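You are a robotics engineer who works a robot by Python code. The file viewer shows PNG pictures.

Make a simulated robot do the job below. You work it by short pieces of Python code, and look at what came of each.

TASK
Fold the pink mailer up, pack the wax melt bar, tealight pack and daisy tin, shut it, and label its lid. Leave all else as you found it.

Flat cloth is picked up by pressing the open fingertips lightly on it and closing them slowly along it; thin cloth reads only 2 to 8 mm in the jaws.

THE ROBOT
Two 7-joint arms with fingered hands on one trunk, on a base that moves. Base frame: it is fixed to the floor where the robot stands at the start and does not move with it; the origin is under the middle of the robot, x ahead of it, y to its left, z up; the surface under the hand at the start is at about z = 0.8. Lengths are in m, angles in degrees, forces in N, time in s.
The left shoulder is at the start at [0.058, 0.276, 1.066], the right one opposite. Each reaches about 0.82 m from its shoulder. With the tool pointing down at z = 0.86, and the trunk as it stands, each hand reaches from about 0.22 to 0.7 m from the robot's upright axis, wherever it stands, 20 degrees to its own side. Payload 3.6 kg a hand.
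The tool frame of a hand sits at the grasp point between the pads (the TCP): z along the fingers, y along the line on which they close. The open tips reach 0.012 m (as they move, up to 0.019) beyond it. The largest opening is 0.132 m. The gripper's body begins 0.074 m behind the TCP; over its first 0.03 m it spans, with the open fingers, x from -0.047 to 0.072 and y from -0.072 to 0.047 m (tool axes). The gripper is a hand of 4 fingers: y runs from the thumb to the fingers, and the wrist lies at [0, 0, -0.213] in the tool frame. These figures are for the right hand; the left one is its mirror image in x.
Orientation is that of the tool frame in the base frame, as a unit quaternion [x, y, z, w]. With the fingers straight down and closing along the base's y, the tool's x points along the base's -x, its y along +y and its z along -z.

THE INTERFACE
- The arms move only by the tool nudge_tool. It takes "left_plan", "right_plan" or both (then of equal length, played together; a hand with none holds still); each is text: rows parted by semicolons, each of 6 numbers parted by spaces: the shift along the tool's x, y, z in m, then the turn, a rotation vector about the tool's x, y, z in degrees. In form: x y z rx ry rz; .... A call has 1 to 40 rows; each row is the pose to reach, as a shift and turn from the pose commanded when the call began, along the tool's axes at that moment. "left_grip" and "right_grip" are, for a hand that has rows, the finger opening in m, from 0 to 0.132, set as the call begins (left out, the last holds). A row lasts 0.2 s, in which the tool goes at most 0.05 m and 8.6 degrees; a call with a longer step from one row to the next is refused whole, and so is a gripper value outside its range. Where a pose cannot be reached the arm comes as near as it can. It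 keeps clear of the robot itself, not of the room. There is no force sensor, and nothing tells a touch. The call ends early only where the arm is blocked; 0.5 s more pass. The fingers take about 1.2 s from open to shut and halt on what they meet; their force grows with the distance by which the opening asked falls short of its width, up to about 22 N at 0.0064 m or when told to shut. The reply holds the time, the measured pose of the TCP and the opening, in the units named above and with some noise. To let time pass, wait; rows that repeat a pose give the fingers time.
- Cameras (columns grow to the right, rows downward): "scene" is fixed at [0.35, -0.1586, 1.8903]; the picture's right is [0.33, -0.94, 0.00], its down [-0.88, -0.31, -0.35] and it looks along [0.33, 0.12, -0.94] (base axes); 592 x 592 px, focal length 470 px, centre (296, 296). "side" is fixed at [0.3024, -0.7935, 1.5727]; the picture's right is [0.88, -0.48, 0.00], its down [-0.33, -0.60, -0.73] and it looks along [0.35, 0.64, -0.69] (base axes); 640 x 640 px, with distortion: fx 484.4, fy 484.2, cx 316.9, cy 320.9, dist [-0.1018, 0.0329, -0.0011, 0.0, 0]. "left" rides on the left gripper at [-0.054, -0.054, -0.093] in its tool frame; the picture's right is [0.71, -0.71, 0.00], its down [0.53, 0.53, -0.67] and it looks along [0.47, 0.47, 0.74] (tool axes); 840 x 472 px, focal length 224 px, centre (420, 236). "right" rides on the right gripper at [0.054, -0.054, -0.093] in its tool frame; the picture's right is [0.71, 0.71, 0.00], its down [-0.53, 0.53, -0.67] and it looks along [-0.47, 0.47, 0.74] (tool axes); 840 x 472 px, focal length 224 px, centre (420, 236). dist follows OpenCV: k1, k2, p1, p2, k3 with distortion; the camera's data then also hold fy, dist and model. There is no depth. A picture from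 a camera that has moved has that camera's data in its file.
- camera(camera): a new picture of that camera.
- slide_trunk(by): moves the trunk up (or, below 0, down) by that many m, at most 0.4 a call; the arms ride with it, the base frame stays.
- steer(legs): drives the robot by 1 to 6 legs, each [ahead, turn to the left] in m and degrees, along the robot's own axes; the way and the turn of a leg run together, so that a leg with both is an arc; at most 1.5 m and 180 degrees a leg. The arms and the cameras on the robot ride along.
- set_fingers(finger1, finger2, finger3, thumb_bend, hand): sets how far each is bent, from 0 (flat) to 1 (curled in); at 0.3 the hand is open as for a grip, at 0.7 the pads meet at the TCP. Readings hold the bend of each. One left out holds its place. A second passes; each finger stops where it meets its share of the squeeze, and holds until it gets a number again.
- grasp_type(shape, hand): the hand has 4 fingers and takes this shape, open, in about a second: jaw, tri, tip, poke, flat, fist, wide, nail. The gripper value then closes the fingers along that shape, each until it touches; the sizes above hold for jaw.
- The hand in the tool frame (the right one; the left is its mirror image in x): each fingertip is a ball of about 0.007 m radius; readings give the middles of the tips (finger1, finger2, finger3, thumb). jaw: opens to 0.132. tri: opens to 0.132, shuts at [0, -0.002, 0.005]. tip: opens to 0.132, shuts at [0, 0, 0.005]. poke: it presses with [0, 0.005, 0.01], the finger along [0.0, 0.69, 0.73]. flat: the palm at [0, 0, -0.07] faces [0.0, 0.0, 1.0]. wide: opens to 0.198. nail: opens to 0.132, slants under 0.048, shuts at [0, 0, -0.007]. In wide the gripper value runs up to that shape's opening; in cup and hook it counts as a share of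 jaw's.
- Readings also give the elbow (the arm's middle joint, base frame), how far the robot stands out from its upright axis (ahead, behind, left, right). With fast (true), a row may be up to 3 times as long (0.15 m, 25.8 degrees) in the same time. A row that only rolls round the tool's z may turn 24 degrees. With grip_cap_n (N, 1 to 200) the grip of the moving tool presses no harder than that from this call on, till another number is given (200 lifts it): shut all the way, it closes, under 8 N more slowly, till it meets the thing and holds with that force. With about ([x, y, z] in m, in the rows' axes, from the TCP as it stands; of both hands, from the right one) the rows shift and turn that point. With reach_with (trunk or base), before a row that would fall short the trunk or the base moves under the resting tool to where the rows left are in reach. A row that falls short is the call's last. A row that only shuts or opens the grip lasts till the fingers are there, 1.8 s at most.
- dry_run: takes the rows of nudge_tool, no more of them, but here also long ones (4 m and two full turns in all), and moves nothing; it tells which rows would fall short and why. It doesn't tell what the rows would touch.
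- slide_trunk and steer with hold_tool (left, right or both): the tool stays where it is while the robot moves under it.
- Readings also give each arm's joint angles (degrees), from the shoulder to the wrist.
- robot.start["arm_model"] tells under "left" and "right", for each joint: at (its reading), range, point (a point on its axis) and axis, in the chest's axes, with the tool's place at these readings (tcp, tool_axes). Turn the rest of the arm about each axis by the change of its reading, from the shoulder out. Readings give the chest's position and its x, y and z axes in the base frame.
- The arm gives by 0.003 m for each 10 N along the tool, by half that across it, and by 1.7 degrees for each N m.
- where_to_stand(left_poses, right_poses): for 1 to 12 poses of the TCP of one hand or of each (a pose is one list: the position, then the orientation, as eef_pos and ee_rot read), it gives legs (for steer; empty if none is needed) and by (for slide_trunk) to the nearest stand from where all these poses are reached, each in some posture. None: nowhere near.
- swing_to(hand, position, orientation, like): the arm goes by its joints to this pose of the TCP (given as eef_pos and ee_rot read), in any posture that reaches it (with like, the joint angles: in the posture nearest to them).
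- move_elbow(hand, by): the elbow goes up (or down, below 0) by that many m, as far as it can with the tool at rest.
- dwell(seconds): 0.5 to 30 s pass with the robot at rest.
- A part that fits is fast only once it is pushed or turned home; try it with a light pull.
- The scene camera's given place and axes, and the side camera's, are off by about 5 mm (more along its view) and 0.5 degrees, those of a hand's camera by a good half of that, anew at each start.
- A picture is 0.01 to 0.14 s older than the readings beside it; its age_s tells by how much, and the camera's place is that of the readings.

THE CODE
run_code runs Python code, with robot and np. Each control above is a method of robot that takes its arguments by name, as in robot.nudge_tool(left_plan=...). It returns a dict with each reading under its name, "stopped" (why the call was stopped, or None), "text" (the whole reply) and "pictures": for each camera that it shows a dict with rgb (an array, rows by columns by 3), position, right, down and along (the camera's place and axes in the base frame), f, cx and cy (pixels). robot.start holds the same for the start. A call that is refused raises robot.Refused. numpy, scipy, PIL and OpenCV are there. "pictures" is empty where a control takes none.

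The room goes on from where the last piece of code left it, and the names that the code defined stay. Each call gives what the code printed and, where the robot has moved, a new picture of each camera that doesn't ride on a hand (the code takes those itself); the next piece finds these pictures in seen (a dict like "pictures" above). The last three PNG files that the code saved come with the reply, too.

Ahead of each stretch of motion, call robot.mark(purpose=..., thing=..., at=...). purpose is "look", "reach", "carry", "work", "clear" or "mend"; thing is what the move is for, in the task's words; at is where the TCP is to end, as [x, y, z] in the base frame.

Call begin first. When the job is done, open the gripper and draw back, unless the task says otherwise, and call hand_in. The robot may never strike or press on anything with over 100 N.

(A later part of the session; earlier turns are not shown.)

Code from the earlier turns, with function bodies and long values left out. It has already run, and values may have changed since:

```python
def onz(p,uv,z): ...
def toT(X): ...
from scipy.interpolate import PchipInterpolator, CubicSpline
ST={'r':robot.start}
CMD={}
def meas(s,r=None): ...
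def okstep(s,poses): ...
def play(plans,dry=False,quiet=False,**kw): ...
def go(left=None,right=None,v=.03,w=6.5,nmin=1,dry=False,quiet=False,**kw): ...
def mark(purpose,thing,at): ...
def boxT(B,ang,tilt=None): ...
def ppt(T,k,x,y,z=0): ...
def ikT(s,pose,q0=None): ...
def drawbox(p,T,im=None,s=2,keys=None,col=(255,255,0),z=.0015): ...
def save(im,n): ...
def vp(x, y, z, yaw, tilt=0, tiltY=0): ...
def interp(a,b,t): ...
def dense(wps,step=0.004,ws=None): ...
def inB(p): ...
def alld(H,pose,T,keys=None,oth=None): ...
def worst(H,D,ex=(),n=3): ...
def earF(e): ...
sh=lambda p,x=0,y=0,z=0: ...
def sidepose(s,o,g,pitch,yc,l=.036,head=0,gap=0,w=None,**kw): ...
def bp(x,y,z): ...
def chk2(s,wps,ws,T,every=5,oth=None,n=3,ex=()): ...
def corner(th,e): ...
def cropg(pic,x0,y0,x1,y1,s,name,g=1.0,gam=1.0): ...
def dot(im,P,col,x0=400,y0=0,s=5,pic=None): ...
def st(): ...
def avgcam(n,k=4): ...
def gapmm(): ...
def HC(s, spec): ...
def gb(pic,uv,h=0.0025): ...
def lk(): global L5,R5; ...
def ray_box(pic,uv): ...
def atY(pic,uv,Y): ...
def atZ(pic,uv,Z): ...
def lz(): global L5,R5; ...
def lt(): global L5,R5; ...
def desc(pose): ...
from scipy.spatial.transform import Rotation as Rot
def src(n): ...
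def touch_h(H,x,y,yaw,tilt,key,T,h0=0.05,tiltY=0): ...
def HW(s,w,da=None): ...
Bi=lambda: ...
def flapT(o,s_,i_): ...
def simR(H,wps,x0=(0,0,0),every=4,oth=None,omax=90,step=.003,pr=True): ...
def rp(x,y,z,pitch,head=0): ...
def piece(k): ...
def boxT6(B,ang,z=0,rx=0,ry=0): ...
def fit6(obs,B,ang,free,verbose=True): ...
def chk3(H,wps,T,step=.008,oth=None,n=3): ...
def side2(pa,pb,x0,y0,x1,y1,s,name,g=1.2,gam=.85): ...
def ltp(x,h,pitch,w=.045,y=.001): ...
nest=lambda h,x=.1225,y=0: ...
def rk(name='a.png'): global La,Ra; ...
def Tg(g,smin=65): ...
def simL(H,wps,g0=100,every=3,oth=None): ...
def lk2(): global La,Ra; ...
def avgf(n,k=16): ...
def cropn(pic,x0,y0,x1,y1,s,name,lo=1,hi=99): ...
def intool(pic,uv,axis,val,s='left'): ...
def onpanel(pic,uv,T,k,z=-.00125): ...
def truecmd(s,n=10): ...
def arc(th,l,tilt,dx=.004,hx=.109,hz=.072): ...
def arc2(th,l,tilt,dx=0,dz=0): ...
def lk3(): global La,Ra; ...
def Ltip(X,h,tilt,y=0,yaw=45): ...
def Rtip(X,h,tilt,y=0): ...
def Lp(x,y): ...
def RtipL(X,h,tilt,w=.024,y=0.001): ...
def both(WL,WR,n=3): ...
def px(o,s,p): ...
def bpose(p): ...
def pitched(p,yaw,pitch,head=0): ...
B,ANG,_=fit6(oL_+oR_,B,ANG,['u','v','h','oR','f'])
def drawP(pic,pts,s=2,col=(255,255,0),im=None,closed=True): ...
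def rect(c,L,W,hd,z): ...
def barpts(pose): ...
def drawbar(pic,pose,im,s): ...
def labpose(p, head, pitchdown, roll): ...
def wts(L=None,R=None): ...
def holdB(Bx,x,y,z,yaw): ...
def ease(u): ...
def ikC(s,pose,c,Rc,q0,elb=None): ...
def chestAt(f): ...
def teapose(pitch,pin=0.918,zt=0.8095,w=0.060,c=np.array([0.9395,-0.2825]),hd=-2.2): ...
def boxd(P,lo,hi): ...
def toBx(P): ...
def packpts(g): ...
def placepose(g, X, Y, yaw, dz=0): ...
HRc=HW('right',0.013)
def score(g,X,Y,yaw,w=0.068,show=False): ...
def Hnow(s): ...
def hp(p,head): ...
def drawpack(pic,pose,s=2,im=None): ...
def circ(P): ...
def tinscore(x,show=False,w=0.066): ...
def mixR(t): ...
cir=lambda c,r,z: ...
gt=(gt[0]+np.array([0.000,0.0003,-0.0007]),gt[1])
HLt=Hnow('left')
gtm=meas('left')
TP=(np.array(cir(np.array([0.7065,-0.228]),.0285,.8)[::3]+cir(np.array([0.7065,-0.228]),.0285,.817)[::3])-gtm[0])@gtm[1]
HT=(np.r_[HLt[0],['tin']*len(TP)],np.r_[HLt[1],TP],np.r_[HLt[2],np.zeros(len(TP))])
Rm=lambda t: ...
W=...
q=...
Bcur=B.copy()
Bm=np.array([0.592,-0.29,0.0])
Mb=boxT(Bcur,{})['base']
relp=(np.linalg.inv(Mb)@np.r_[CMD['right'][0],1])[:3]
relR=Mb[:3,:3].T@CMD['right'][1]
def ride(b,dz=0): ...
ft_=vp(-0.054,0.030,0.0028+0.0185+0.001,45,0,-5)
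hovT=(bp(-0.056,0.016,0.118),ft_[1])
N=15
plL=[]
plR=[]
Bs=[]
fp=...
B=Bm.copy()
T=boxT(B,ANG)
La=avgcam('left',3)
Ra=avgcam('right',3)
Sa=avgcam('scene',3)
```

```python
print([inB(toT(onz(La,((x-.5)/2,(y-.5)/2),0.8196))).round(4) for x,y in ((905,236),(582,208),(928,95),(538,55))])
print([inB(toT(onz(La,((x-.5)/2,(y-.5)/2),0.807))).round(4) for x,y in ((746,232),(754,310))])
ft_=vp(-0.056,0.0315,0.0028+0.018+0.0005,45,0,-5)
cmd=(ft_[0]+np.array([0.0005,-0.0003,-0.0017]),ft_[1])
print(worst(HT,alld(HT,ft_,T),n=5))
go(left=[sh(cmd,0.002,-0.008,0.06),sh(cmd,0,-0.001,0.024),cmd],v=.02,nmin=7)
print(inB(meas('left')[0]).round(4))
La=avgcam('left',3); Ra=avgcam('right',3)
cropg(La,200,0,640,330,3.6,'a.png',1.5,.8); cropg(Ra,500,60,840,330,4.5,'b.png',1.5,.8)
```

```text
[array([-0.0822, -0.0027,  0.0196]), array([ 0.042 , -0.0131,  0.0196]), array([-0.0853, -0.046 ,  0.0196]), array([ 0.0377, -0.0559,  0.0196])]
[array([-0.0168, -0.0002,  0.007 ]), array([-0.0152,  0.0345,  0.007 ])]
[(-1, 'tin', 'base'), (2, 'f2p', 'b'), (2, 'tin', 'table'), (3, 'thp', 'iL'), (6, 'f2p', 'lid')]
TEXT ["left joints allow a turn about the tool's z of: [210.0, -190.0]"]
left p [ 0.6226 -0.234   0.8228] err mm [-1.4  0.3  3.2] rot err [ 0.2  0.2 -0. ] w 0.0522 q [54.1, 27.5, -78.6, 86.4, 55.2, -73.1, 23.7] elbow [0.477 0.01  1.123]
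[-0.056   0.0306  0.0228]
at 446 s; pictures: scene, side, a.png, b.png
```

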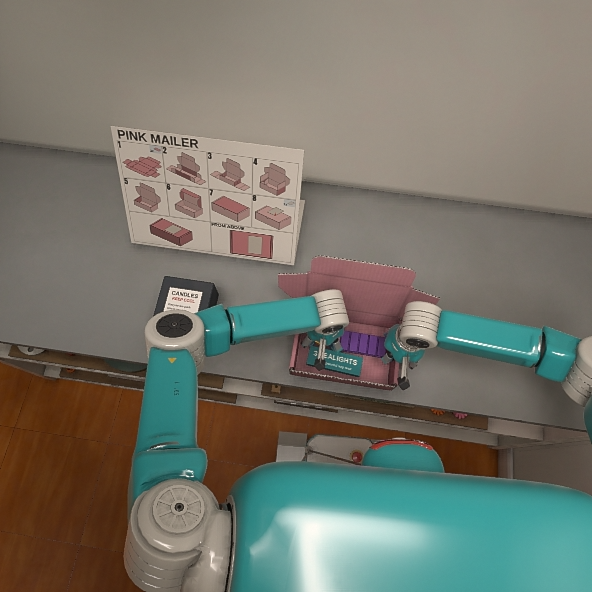

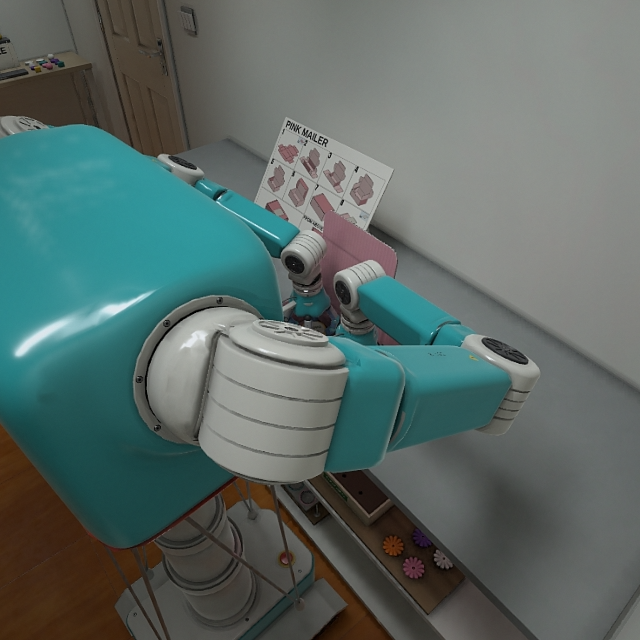

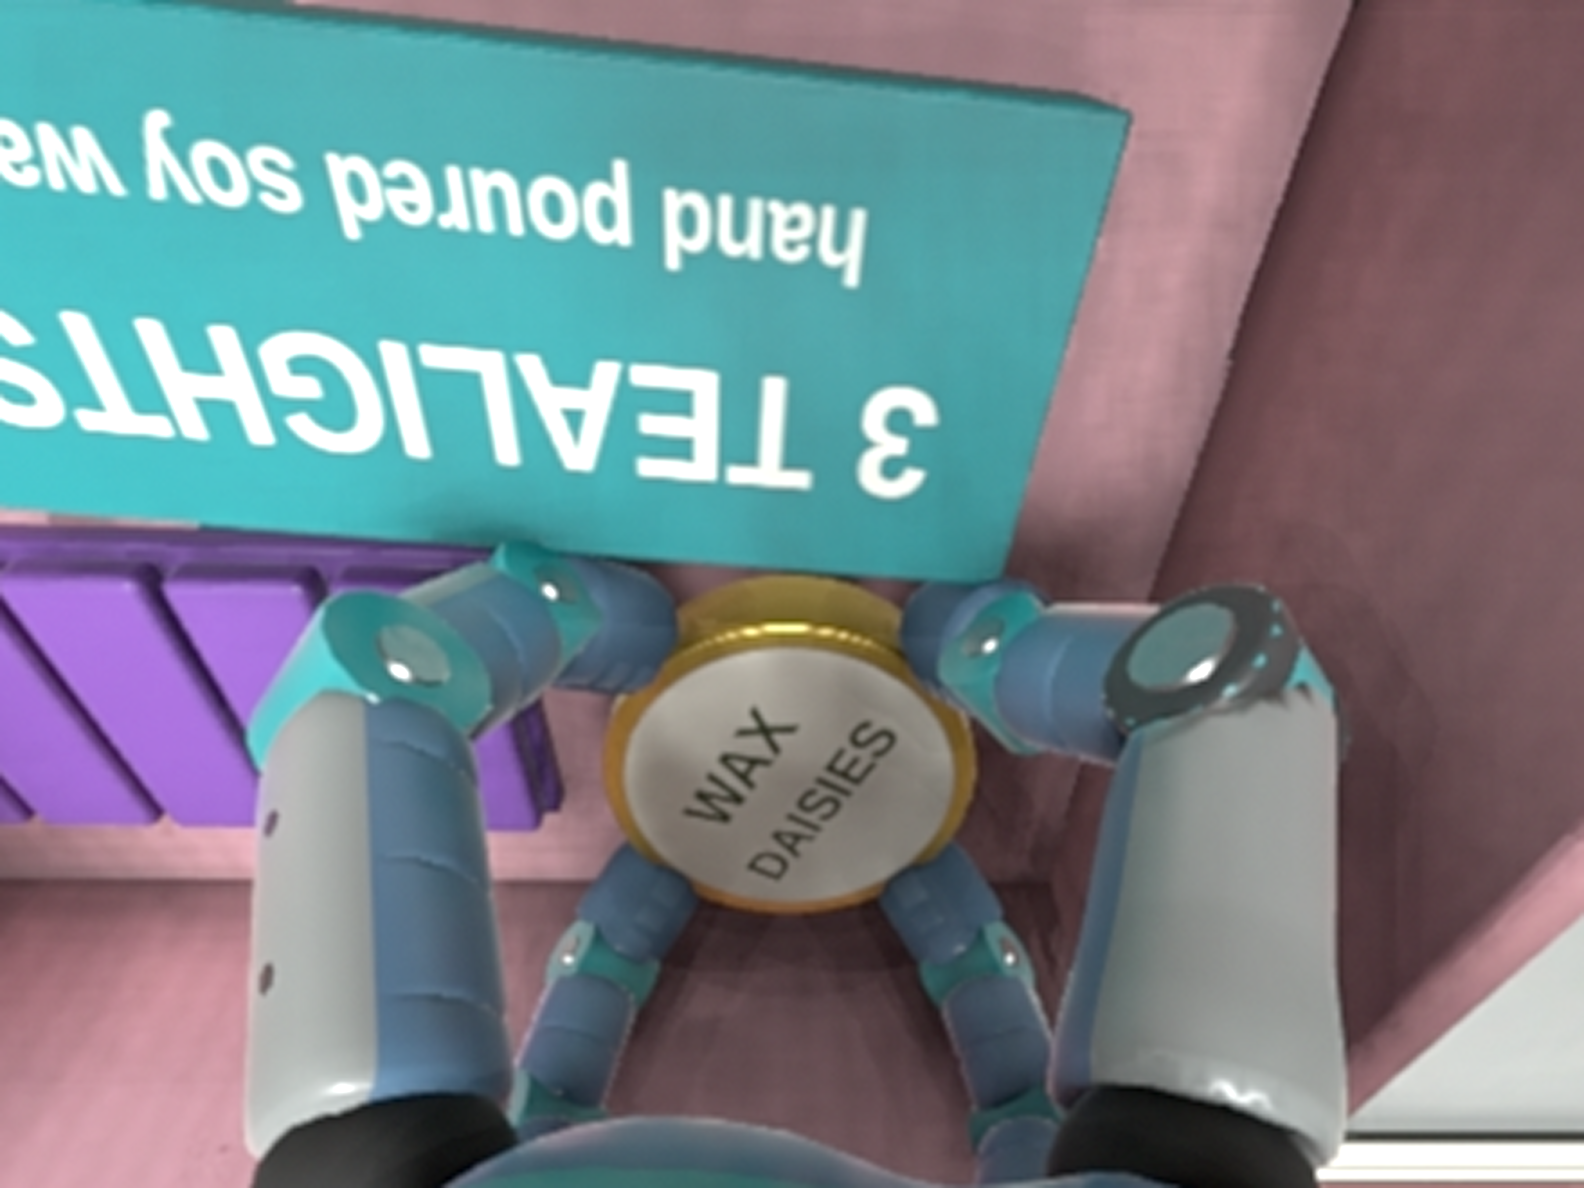

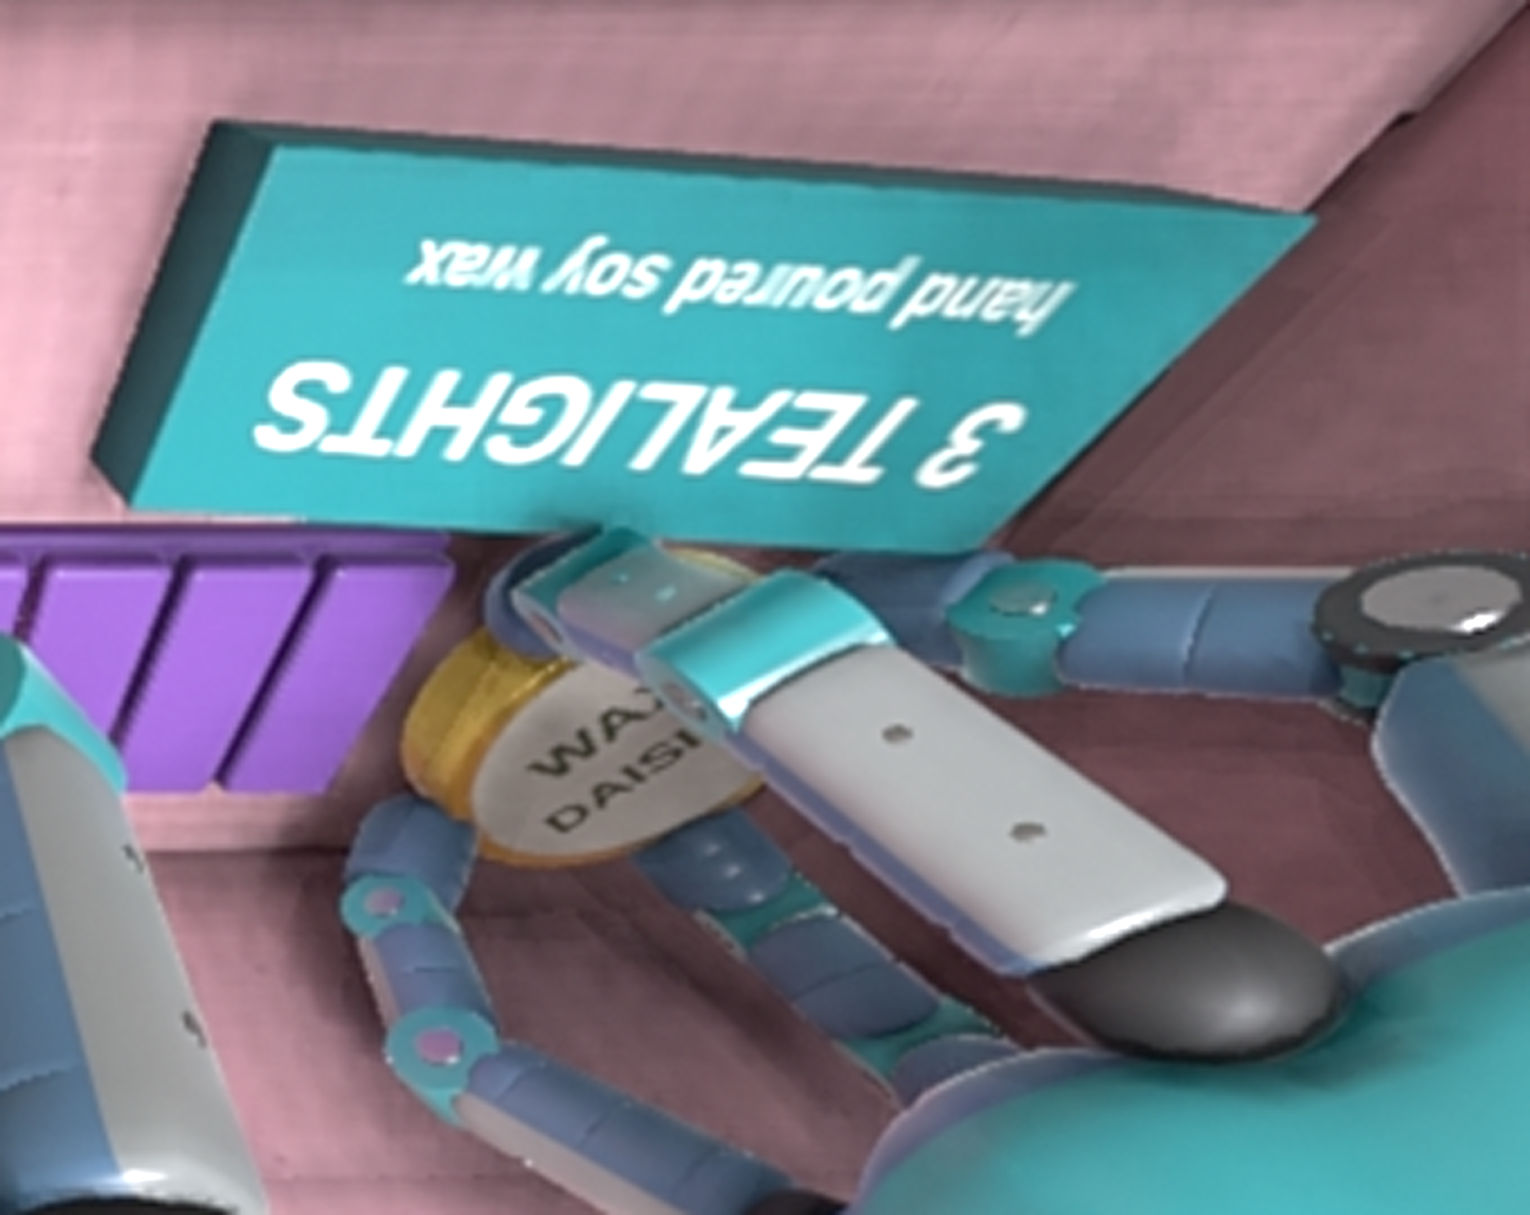

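```python
mark('clear','daisy tin',sh(CMD['left'],0,-.015,.09)[0])
r=play({'left':[CMD['left']]},left_grip=0.063)
La=avgcam('left',3); Ra=avgcam('right',3)
cropg(La,200,0,640,330,3,'a.png',1.5,.8); cropg(Ra,400,0,840,330,3.5,'b.png',1.5,.8)
print(ST['r']['left_fingertips'])
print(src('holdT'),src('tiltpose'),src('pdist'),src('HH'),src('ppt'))
```

```text
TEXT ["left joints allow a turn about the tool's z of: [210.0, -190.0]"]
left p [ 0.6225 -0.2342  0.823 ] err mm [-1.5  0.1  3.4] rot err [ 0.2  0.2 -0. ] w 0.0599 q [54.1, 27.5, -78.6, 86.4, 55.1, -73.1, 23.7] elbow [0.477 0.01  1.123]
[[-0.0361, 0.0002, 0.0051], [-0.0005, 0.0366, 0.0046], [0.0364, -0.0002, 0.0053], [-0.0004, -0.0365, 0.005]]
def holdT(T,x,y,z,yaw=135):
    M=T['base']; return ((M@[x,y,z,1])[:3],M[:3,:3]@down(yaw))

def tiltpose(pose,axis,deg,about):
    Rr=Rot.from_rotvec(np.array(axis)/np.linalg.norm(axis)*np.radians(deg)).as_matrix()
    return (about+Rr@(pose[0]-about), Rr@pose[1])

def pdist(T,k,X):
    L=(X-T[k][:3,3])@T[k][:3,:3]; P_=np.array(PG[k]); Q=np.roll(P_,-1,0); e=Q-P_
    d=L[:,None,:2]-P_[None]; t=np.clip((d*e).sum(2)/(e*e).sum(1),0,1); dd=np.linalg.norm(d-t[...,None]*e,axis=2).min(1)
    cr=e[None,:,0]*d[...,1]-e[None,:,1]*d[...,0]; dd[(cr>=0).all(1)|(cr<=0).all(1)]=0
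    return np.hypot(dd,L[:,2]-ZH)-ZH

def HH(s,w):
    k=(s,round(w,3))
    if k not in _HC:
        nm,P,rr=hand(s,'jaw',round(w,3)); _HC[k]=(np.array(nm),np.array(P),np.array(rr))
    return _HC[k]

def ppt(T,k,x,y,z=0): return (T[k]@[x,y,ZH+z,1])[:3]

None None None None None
at 447 s; pictures: scene, side, a.png, b.png
```

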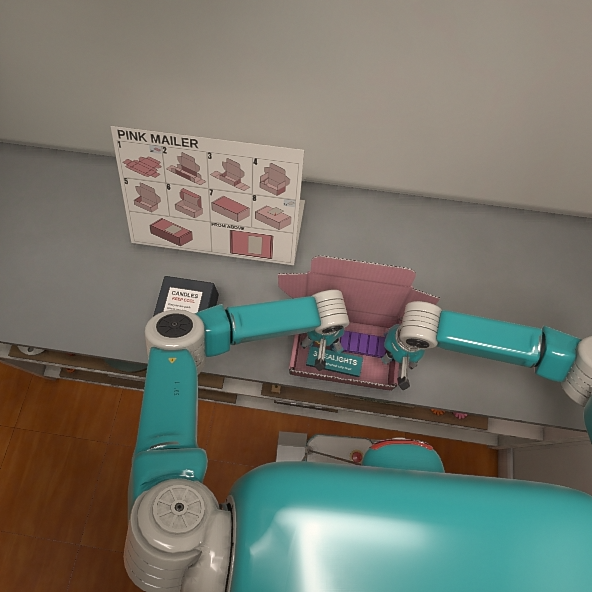

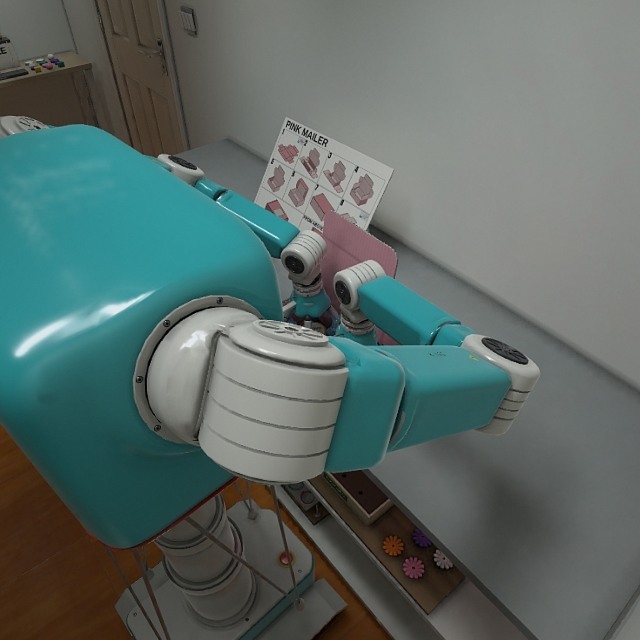

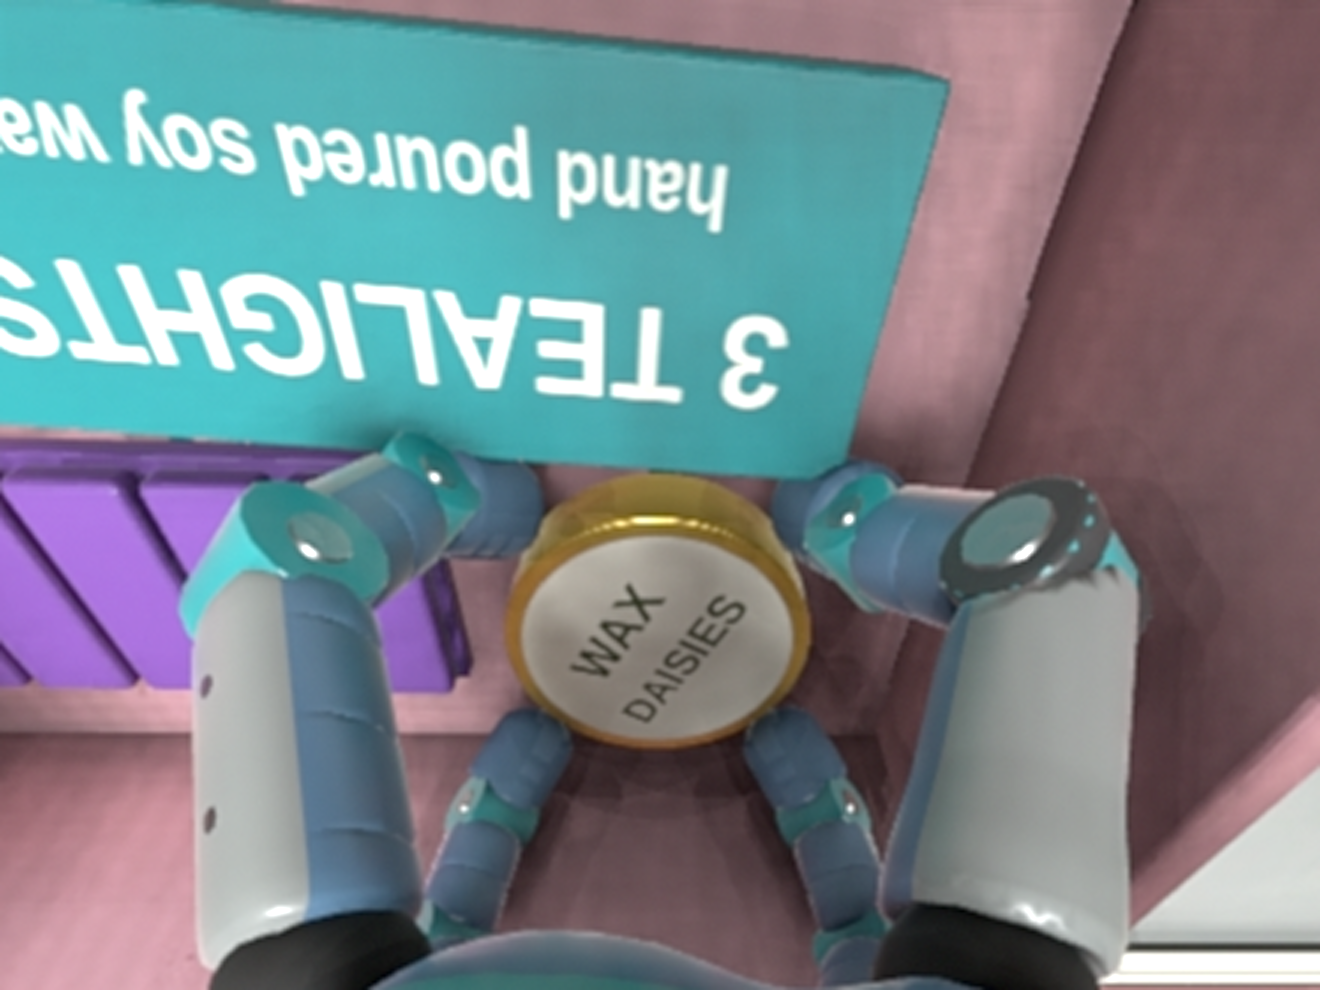

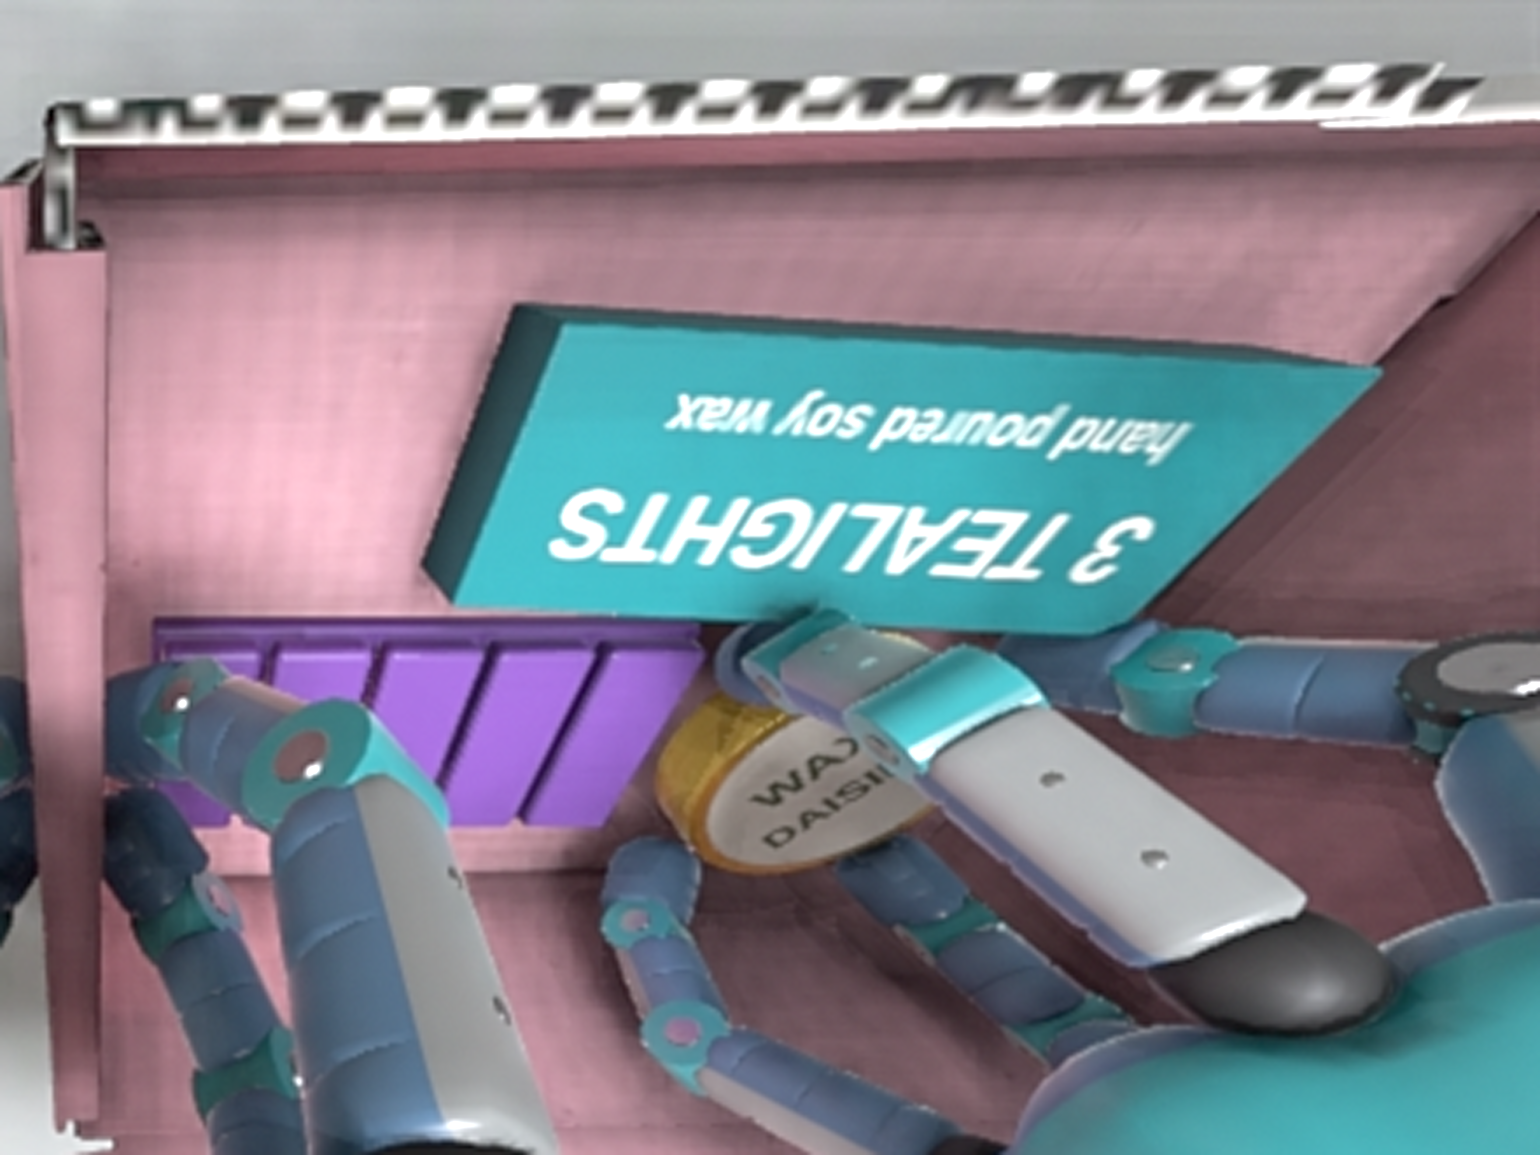

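```python
def handR(s,z,c):
    z=z/np.linalg.norm(z); c=c-z*(c@z); c/=np.linalg.norm(c); e=np.cross(z,c)
    if s=='right': x=(c+e)/np.sqrt(2); y=(-c+e)/np.sqrt(2)
    else: x=(-c+e)/np.sqrt(2); y=(-c-e)/np.sqrt(2)
    R=np.c_[x,y,z]; assert abs(np.linalg.det(R)-1)<1e-6
    return R
def wingpose(s,T,d=0.049,sv=0.106,beta=8,lead=0,back=0,n=0):
    k='wR' if s=='right' else 'wL'; sg=1 if s=='right' else -1
    M=T[k]; dh=M[:3,0]*sg; sh_=M[:3,1]; nh=M[:3,2]
    P=ppt(T,k,sg*(0.104055+d),0.144686+sv)+n*nh
    b=np.radians(beta); z=-(np.cos(b)*sh_+np.sin(b)*dh); l=np.radians(lead)
    R=handR(s,z,np.cos(l)*dh+np.sin(l)*nh)
    return (P-(0.005+back)*z,R)
Bc=np.array([0.625,-0.29,0.0])
def TT(w=0,phi=None,tau=0,b=85,Bx=None):
    lid=-2 if phi is None else phi+90-b
    return boxT(Bc if Bx is None else Bx,{**ANG,'b':b,'lid':lid,'wL':w,'wR':w,'tuck':tau})
HLc=HW('left',0.003); HRc3=HW('right',0.003)
qL=ST['r']['left_joint angles']; qR=ST['r']['right_joint angles']
seq=[(0,None),(30,None),(60,None),(80,None),(96,None),(96,10),(96,25),(95,35),(94,42),(93,48),(93,52)]
for w,phi in seq:
    Tq=TT(w,phi,b=85 if phi is None else 87); l=wingpose('left',Tq); r_=wingpose('right',Tq)
    qL,e1,el=ikT('left',l,qL); qR,e2,er=ikT('right',r_,qR)
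    D=alld(HLc,l,Tq,keys=['lid','tuck','f','sL','oL','iL'],oth=(HRc3,r_))
    print(w,phi,l[0].round(3),(l[0]-0.213*l[1][:,2]).round(3),worst(HLc,D,n=2),np.round(qL),round(e1,1),np.round(qR),round(e2,1))
```

```text
0 None [ 0.719 -0.136  0.982] [ 0.744 -0.107  1.191] [(17, 'palm', 'tuck'), (29, 'f3m', 'lid')] [ 66.  38. -62.  69.  85. -88. -97.] 0.0 [ 68.  30. -63.  73.  83. -86. -78.] 0.0
30 None [ 0.694 -0.143  0.985] [ 0.705 -0.117  1.196] [(17, 'palm', 'tuck'), (29, 'f3m', 'lid')] [ 63.  42. -60.  83.  81. -87. -59.] 0.0 [ 66.  32. -62.  84.  77. -87. -40.] 0.0
60 None [ 0.676 -0.161  0.987] [ 0.676 -0.146  1.2  ] [(15, 'palm', 'tuck'), (29, 'f2p', 'lid')] [ 61.  41. -59.  91.  75. -89. -21.] 0.0 [ 65.  29. -62.  89.  71. -91.  -4.] 0.0
80 None [ 0.67  -0.177  0.988] [ 0.667 -0.172  1.201] [(14, 'palm', 'tuck'), (24, 'f2p', 'lid')] [ 61.  38. -59.  93.  71. -92.   2.] 0.0 [ 65.  25. -61.  87.  68. -94.  18.] 0.0
96 None [ 0.67  -0.191  0.988] [ 0.666 -0.194  1.201] [(13, 'palm', 'tuck'), (17, 'f2p', 'lid')] [ 62.  35. -59.  92.  69. -95.  20.] 0.0 [ 66.  21. -61.  84.  66. -97.  34.] 0.0
96 10 [ 0.635 -0.191  0.973] [ 0.569 -0.194  1.175] [(13, 'palm', 'tuck'), (17, 'f2p', 'lid')] [ 53.  40. -61. 114.  49. -91.  33.] 0.0 [ 61.  23. -68. 104.  47. -97.  50.] 0.0
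96 25 [ 0.611 -0.191  0.952] [ 0.495 -0.194  1.131] [(13, 'palm', 'tuck'), (17, 'f2p', 'lid')] [ 46.  42. -68. 125.  24. -90.  42.] 0.0 [  58.   22.  -78.  113.   27. -100.   61.] 0.0
95 35 [ 0.598 -0.19   0.935] [ 0.453 -0.193  1.09 ] [(13, 'palm', 'tuck'), (18, 'f2p', 'lid')] [ 41.  42. -75. 127.   6. -88.  46.] 0.0 [  56.   20.  -87.  114.   14. -102.   66.] 0.0
94 42 [ 0.592 -0.189  0.921] [ 0.428 -0.191  1.058] [(13, 'palm', 'tuck'), (18, 'f2p', 'lid')] [ 37.  42. -80. 126.  -8. -86.  49.] 0.0 [  55.   18.  -93.  113.    4. -104.   70.] 0.0
93 48 [ 0.587 -0.189  0.91 ] [ 0.41  -0.19   1.029] [(13, 'palm', 'tuck'), (19, 'f2p', 'lid')] [ 35.  41. -84. 124. -19. -85.  52.] 0.0 [  54.   16.  -99.  110.   -3. -105.   72.] 0.0
93 52 [ 0.585 -0.189  0.901] [ 0.4   -0.19   1.008] [(9, 'thm', 'oL'), (9, 'thm', 'sL')] [ 33.  40. -86. 121. -26. -84.  54.] 0.0 [  53.   15. -102.  107.   -7. -106.   74.] 0.0
at 447 s; pictures: none, as the robot has not moved
```

```python
BETA=5
Bsave=B.copy(); B=Bc.copy()
T0=TT(0)
preL=wingpose('left',T0,beta=BETA,back=0.032); preR=wingpose('right',T0,beta=BETA,back=0.032)
LL=[vp(-0.056,-0.015,0.11,45,0,-5),vp(-0.11,0.02,0.19,10),preL]; RR=[vp(0.111,0,0.06,135),vp(0.125,0.02,0.17,170),preR]
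for w,phi in seq:
    Tq=TT(w,phi,b=85 if phi is None else 87); LL.append(wingpose('left',Tq,beta=BETA)); RR.append(wingpose('right',Tq,beta=BETA))
B=Bsave.copy()
r=play({'left':LL,'right':RR},dry=True)
```

```text
dry: every row is in reach
left fingertips at the last pose, as now bent (base frame): [[0.605, -0.107, 0.88], [0.632, -0.1, 0.924], [0.621, -0.05, 0.921], [0.594, -0.058, 0.878]]
right fingertips at the last pose, as now bent (base frame): [[0.644, -0.269, 0.89], [0.654, -0.268, 0.906], [0.657, -0.285, 0.904], [0.647, -0.286, 0.891]]
at 447 s; pictures: scene, side
```

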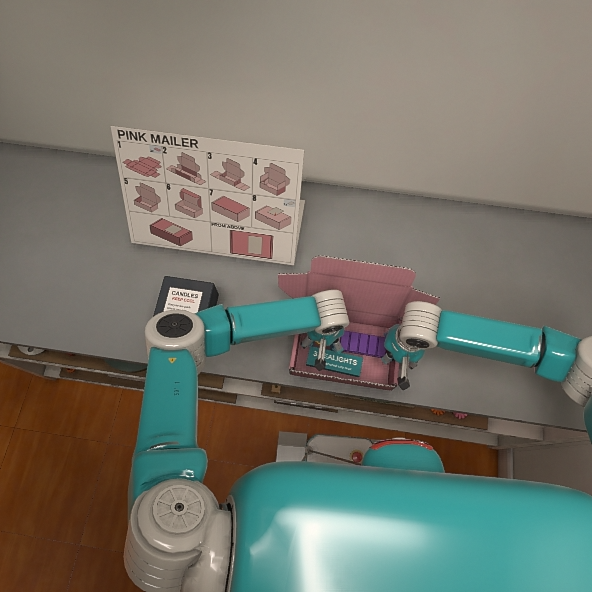

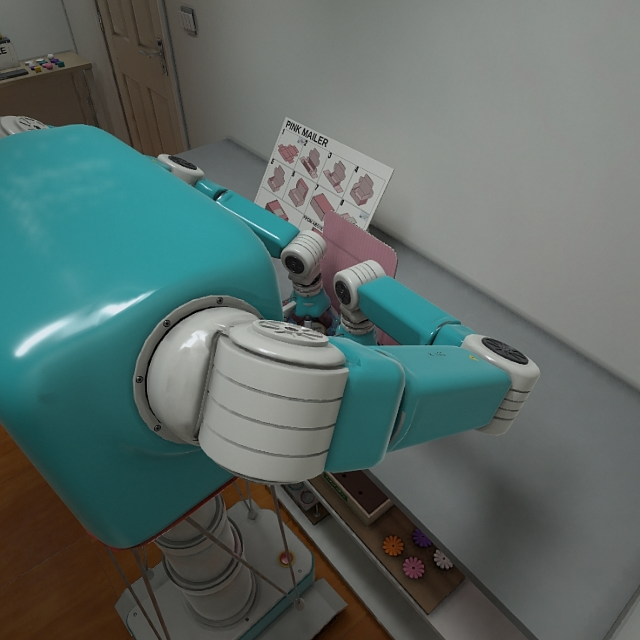

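```python
c0=CMD['left']; Bcur=B.copy()
Mb=boxT(Bcur,{})['base']; relp=(np.linalg.inv(Mb)@np.r_[CMD['right'][0],1])[:3]; relR=Mb[:3,:3].T@CMD['right'][1]
zs=[.008,.022,.042,.064,.086,.106,.124]; ts=[0,0,.12,.4,.7,.92,1]
pl1={'left':[],'right':[]}; Bs=[]
for i,(z,t) in enumerate(zip(zs,ts)):
    b=Bcur+(Bc-Bcur)*t; Bs.append(b); pl1['right'].append(ride(b,0.001 if 0<t<.9 else 0))
    k=max(0,i-3)
    pl1['left'].append((c0[0]+np.array([-0.0004*i+0.002*k,0.002*k*k,z]),Rot.from_euler('z',-3*k,degrees=True).as_matrix()@c0[1]))
HLo=Hnow('left')
for l,r_,b in zip(pl1['left'],pl1['right'],Bs): print(worst(HLo,alld(HLo,l,boxT(b,ANG),oth=(HRc,r_)),n=2))
mark('clear','daisy tin',pl1['left'][-1][0])
play(pl1)
B=Bc.copy(); T=TT(0)
La=avgcam('left',3); Ra=avgcam('right',3); Sa=avgcam('scene',3)
save(drawbox(La,T),'a.png'); save(drawbox(Ra,T),'b.png'); save(drawbox(Sa,T,s=6)[1400:2500,1500:2900],'c.png')
```

```text
[(1, 'f2p', 'b'), (3, 'f2p', 'lid')]
[(3, 'f2m', 'b'), (3, 'f2p', 'lid')]
[(8, 'thm', 'iL'), (8, 'thm', 'sL')]
[(16, 'thm', 'iL'), (16, 'thm', 'sL')]
[(26, 'thtip', 'iL'), (26, 'thtip', 'sL')]
[(38, 'f3p', 'lid'), (38, 'f3p', 'wL')]
[(39, 'f3p', 'lid'), (39, 'f3p', 'wL')]
TEXT ["left joints allow a turn about the tool's z of: [190.0, -180.0]", "right joints allow a turn about the tool's z of: [170.0, -210.0]"]
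left p [ 0.6271 -0.2166  0.9456] err mm [-0.5 -0.3  2. ] rot err [-0.   0.2 -0. ] w 0.0637 q [63.2, 38.1, -72.4, 102.6, 66.4, -82.8, 18.0] elbow [0.493 0.051 1.195]
right p [ 0.625  -0.4008  0.8586] err mm [ 0.9  0.2 -1.4] rot err [0.2 0.  0.1] w 0.0143 q [58.3, 21.6, -75.9, 83.7, 61.9, -79.6, 33.5] elbow [ 0.538 -0.667  1.138]
at 449 s; pictures: scene, side, a.png, b.png, c.png
```

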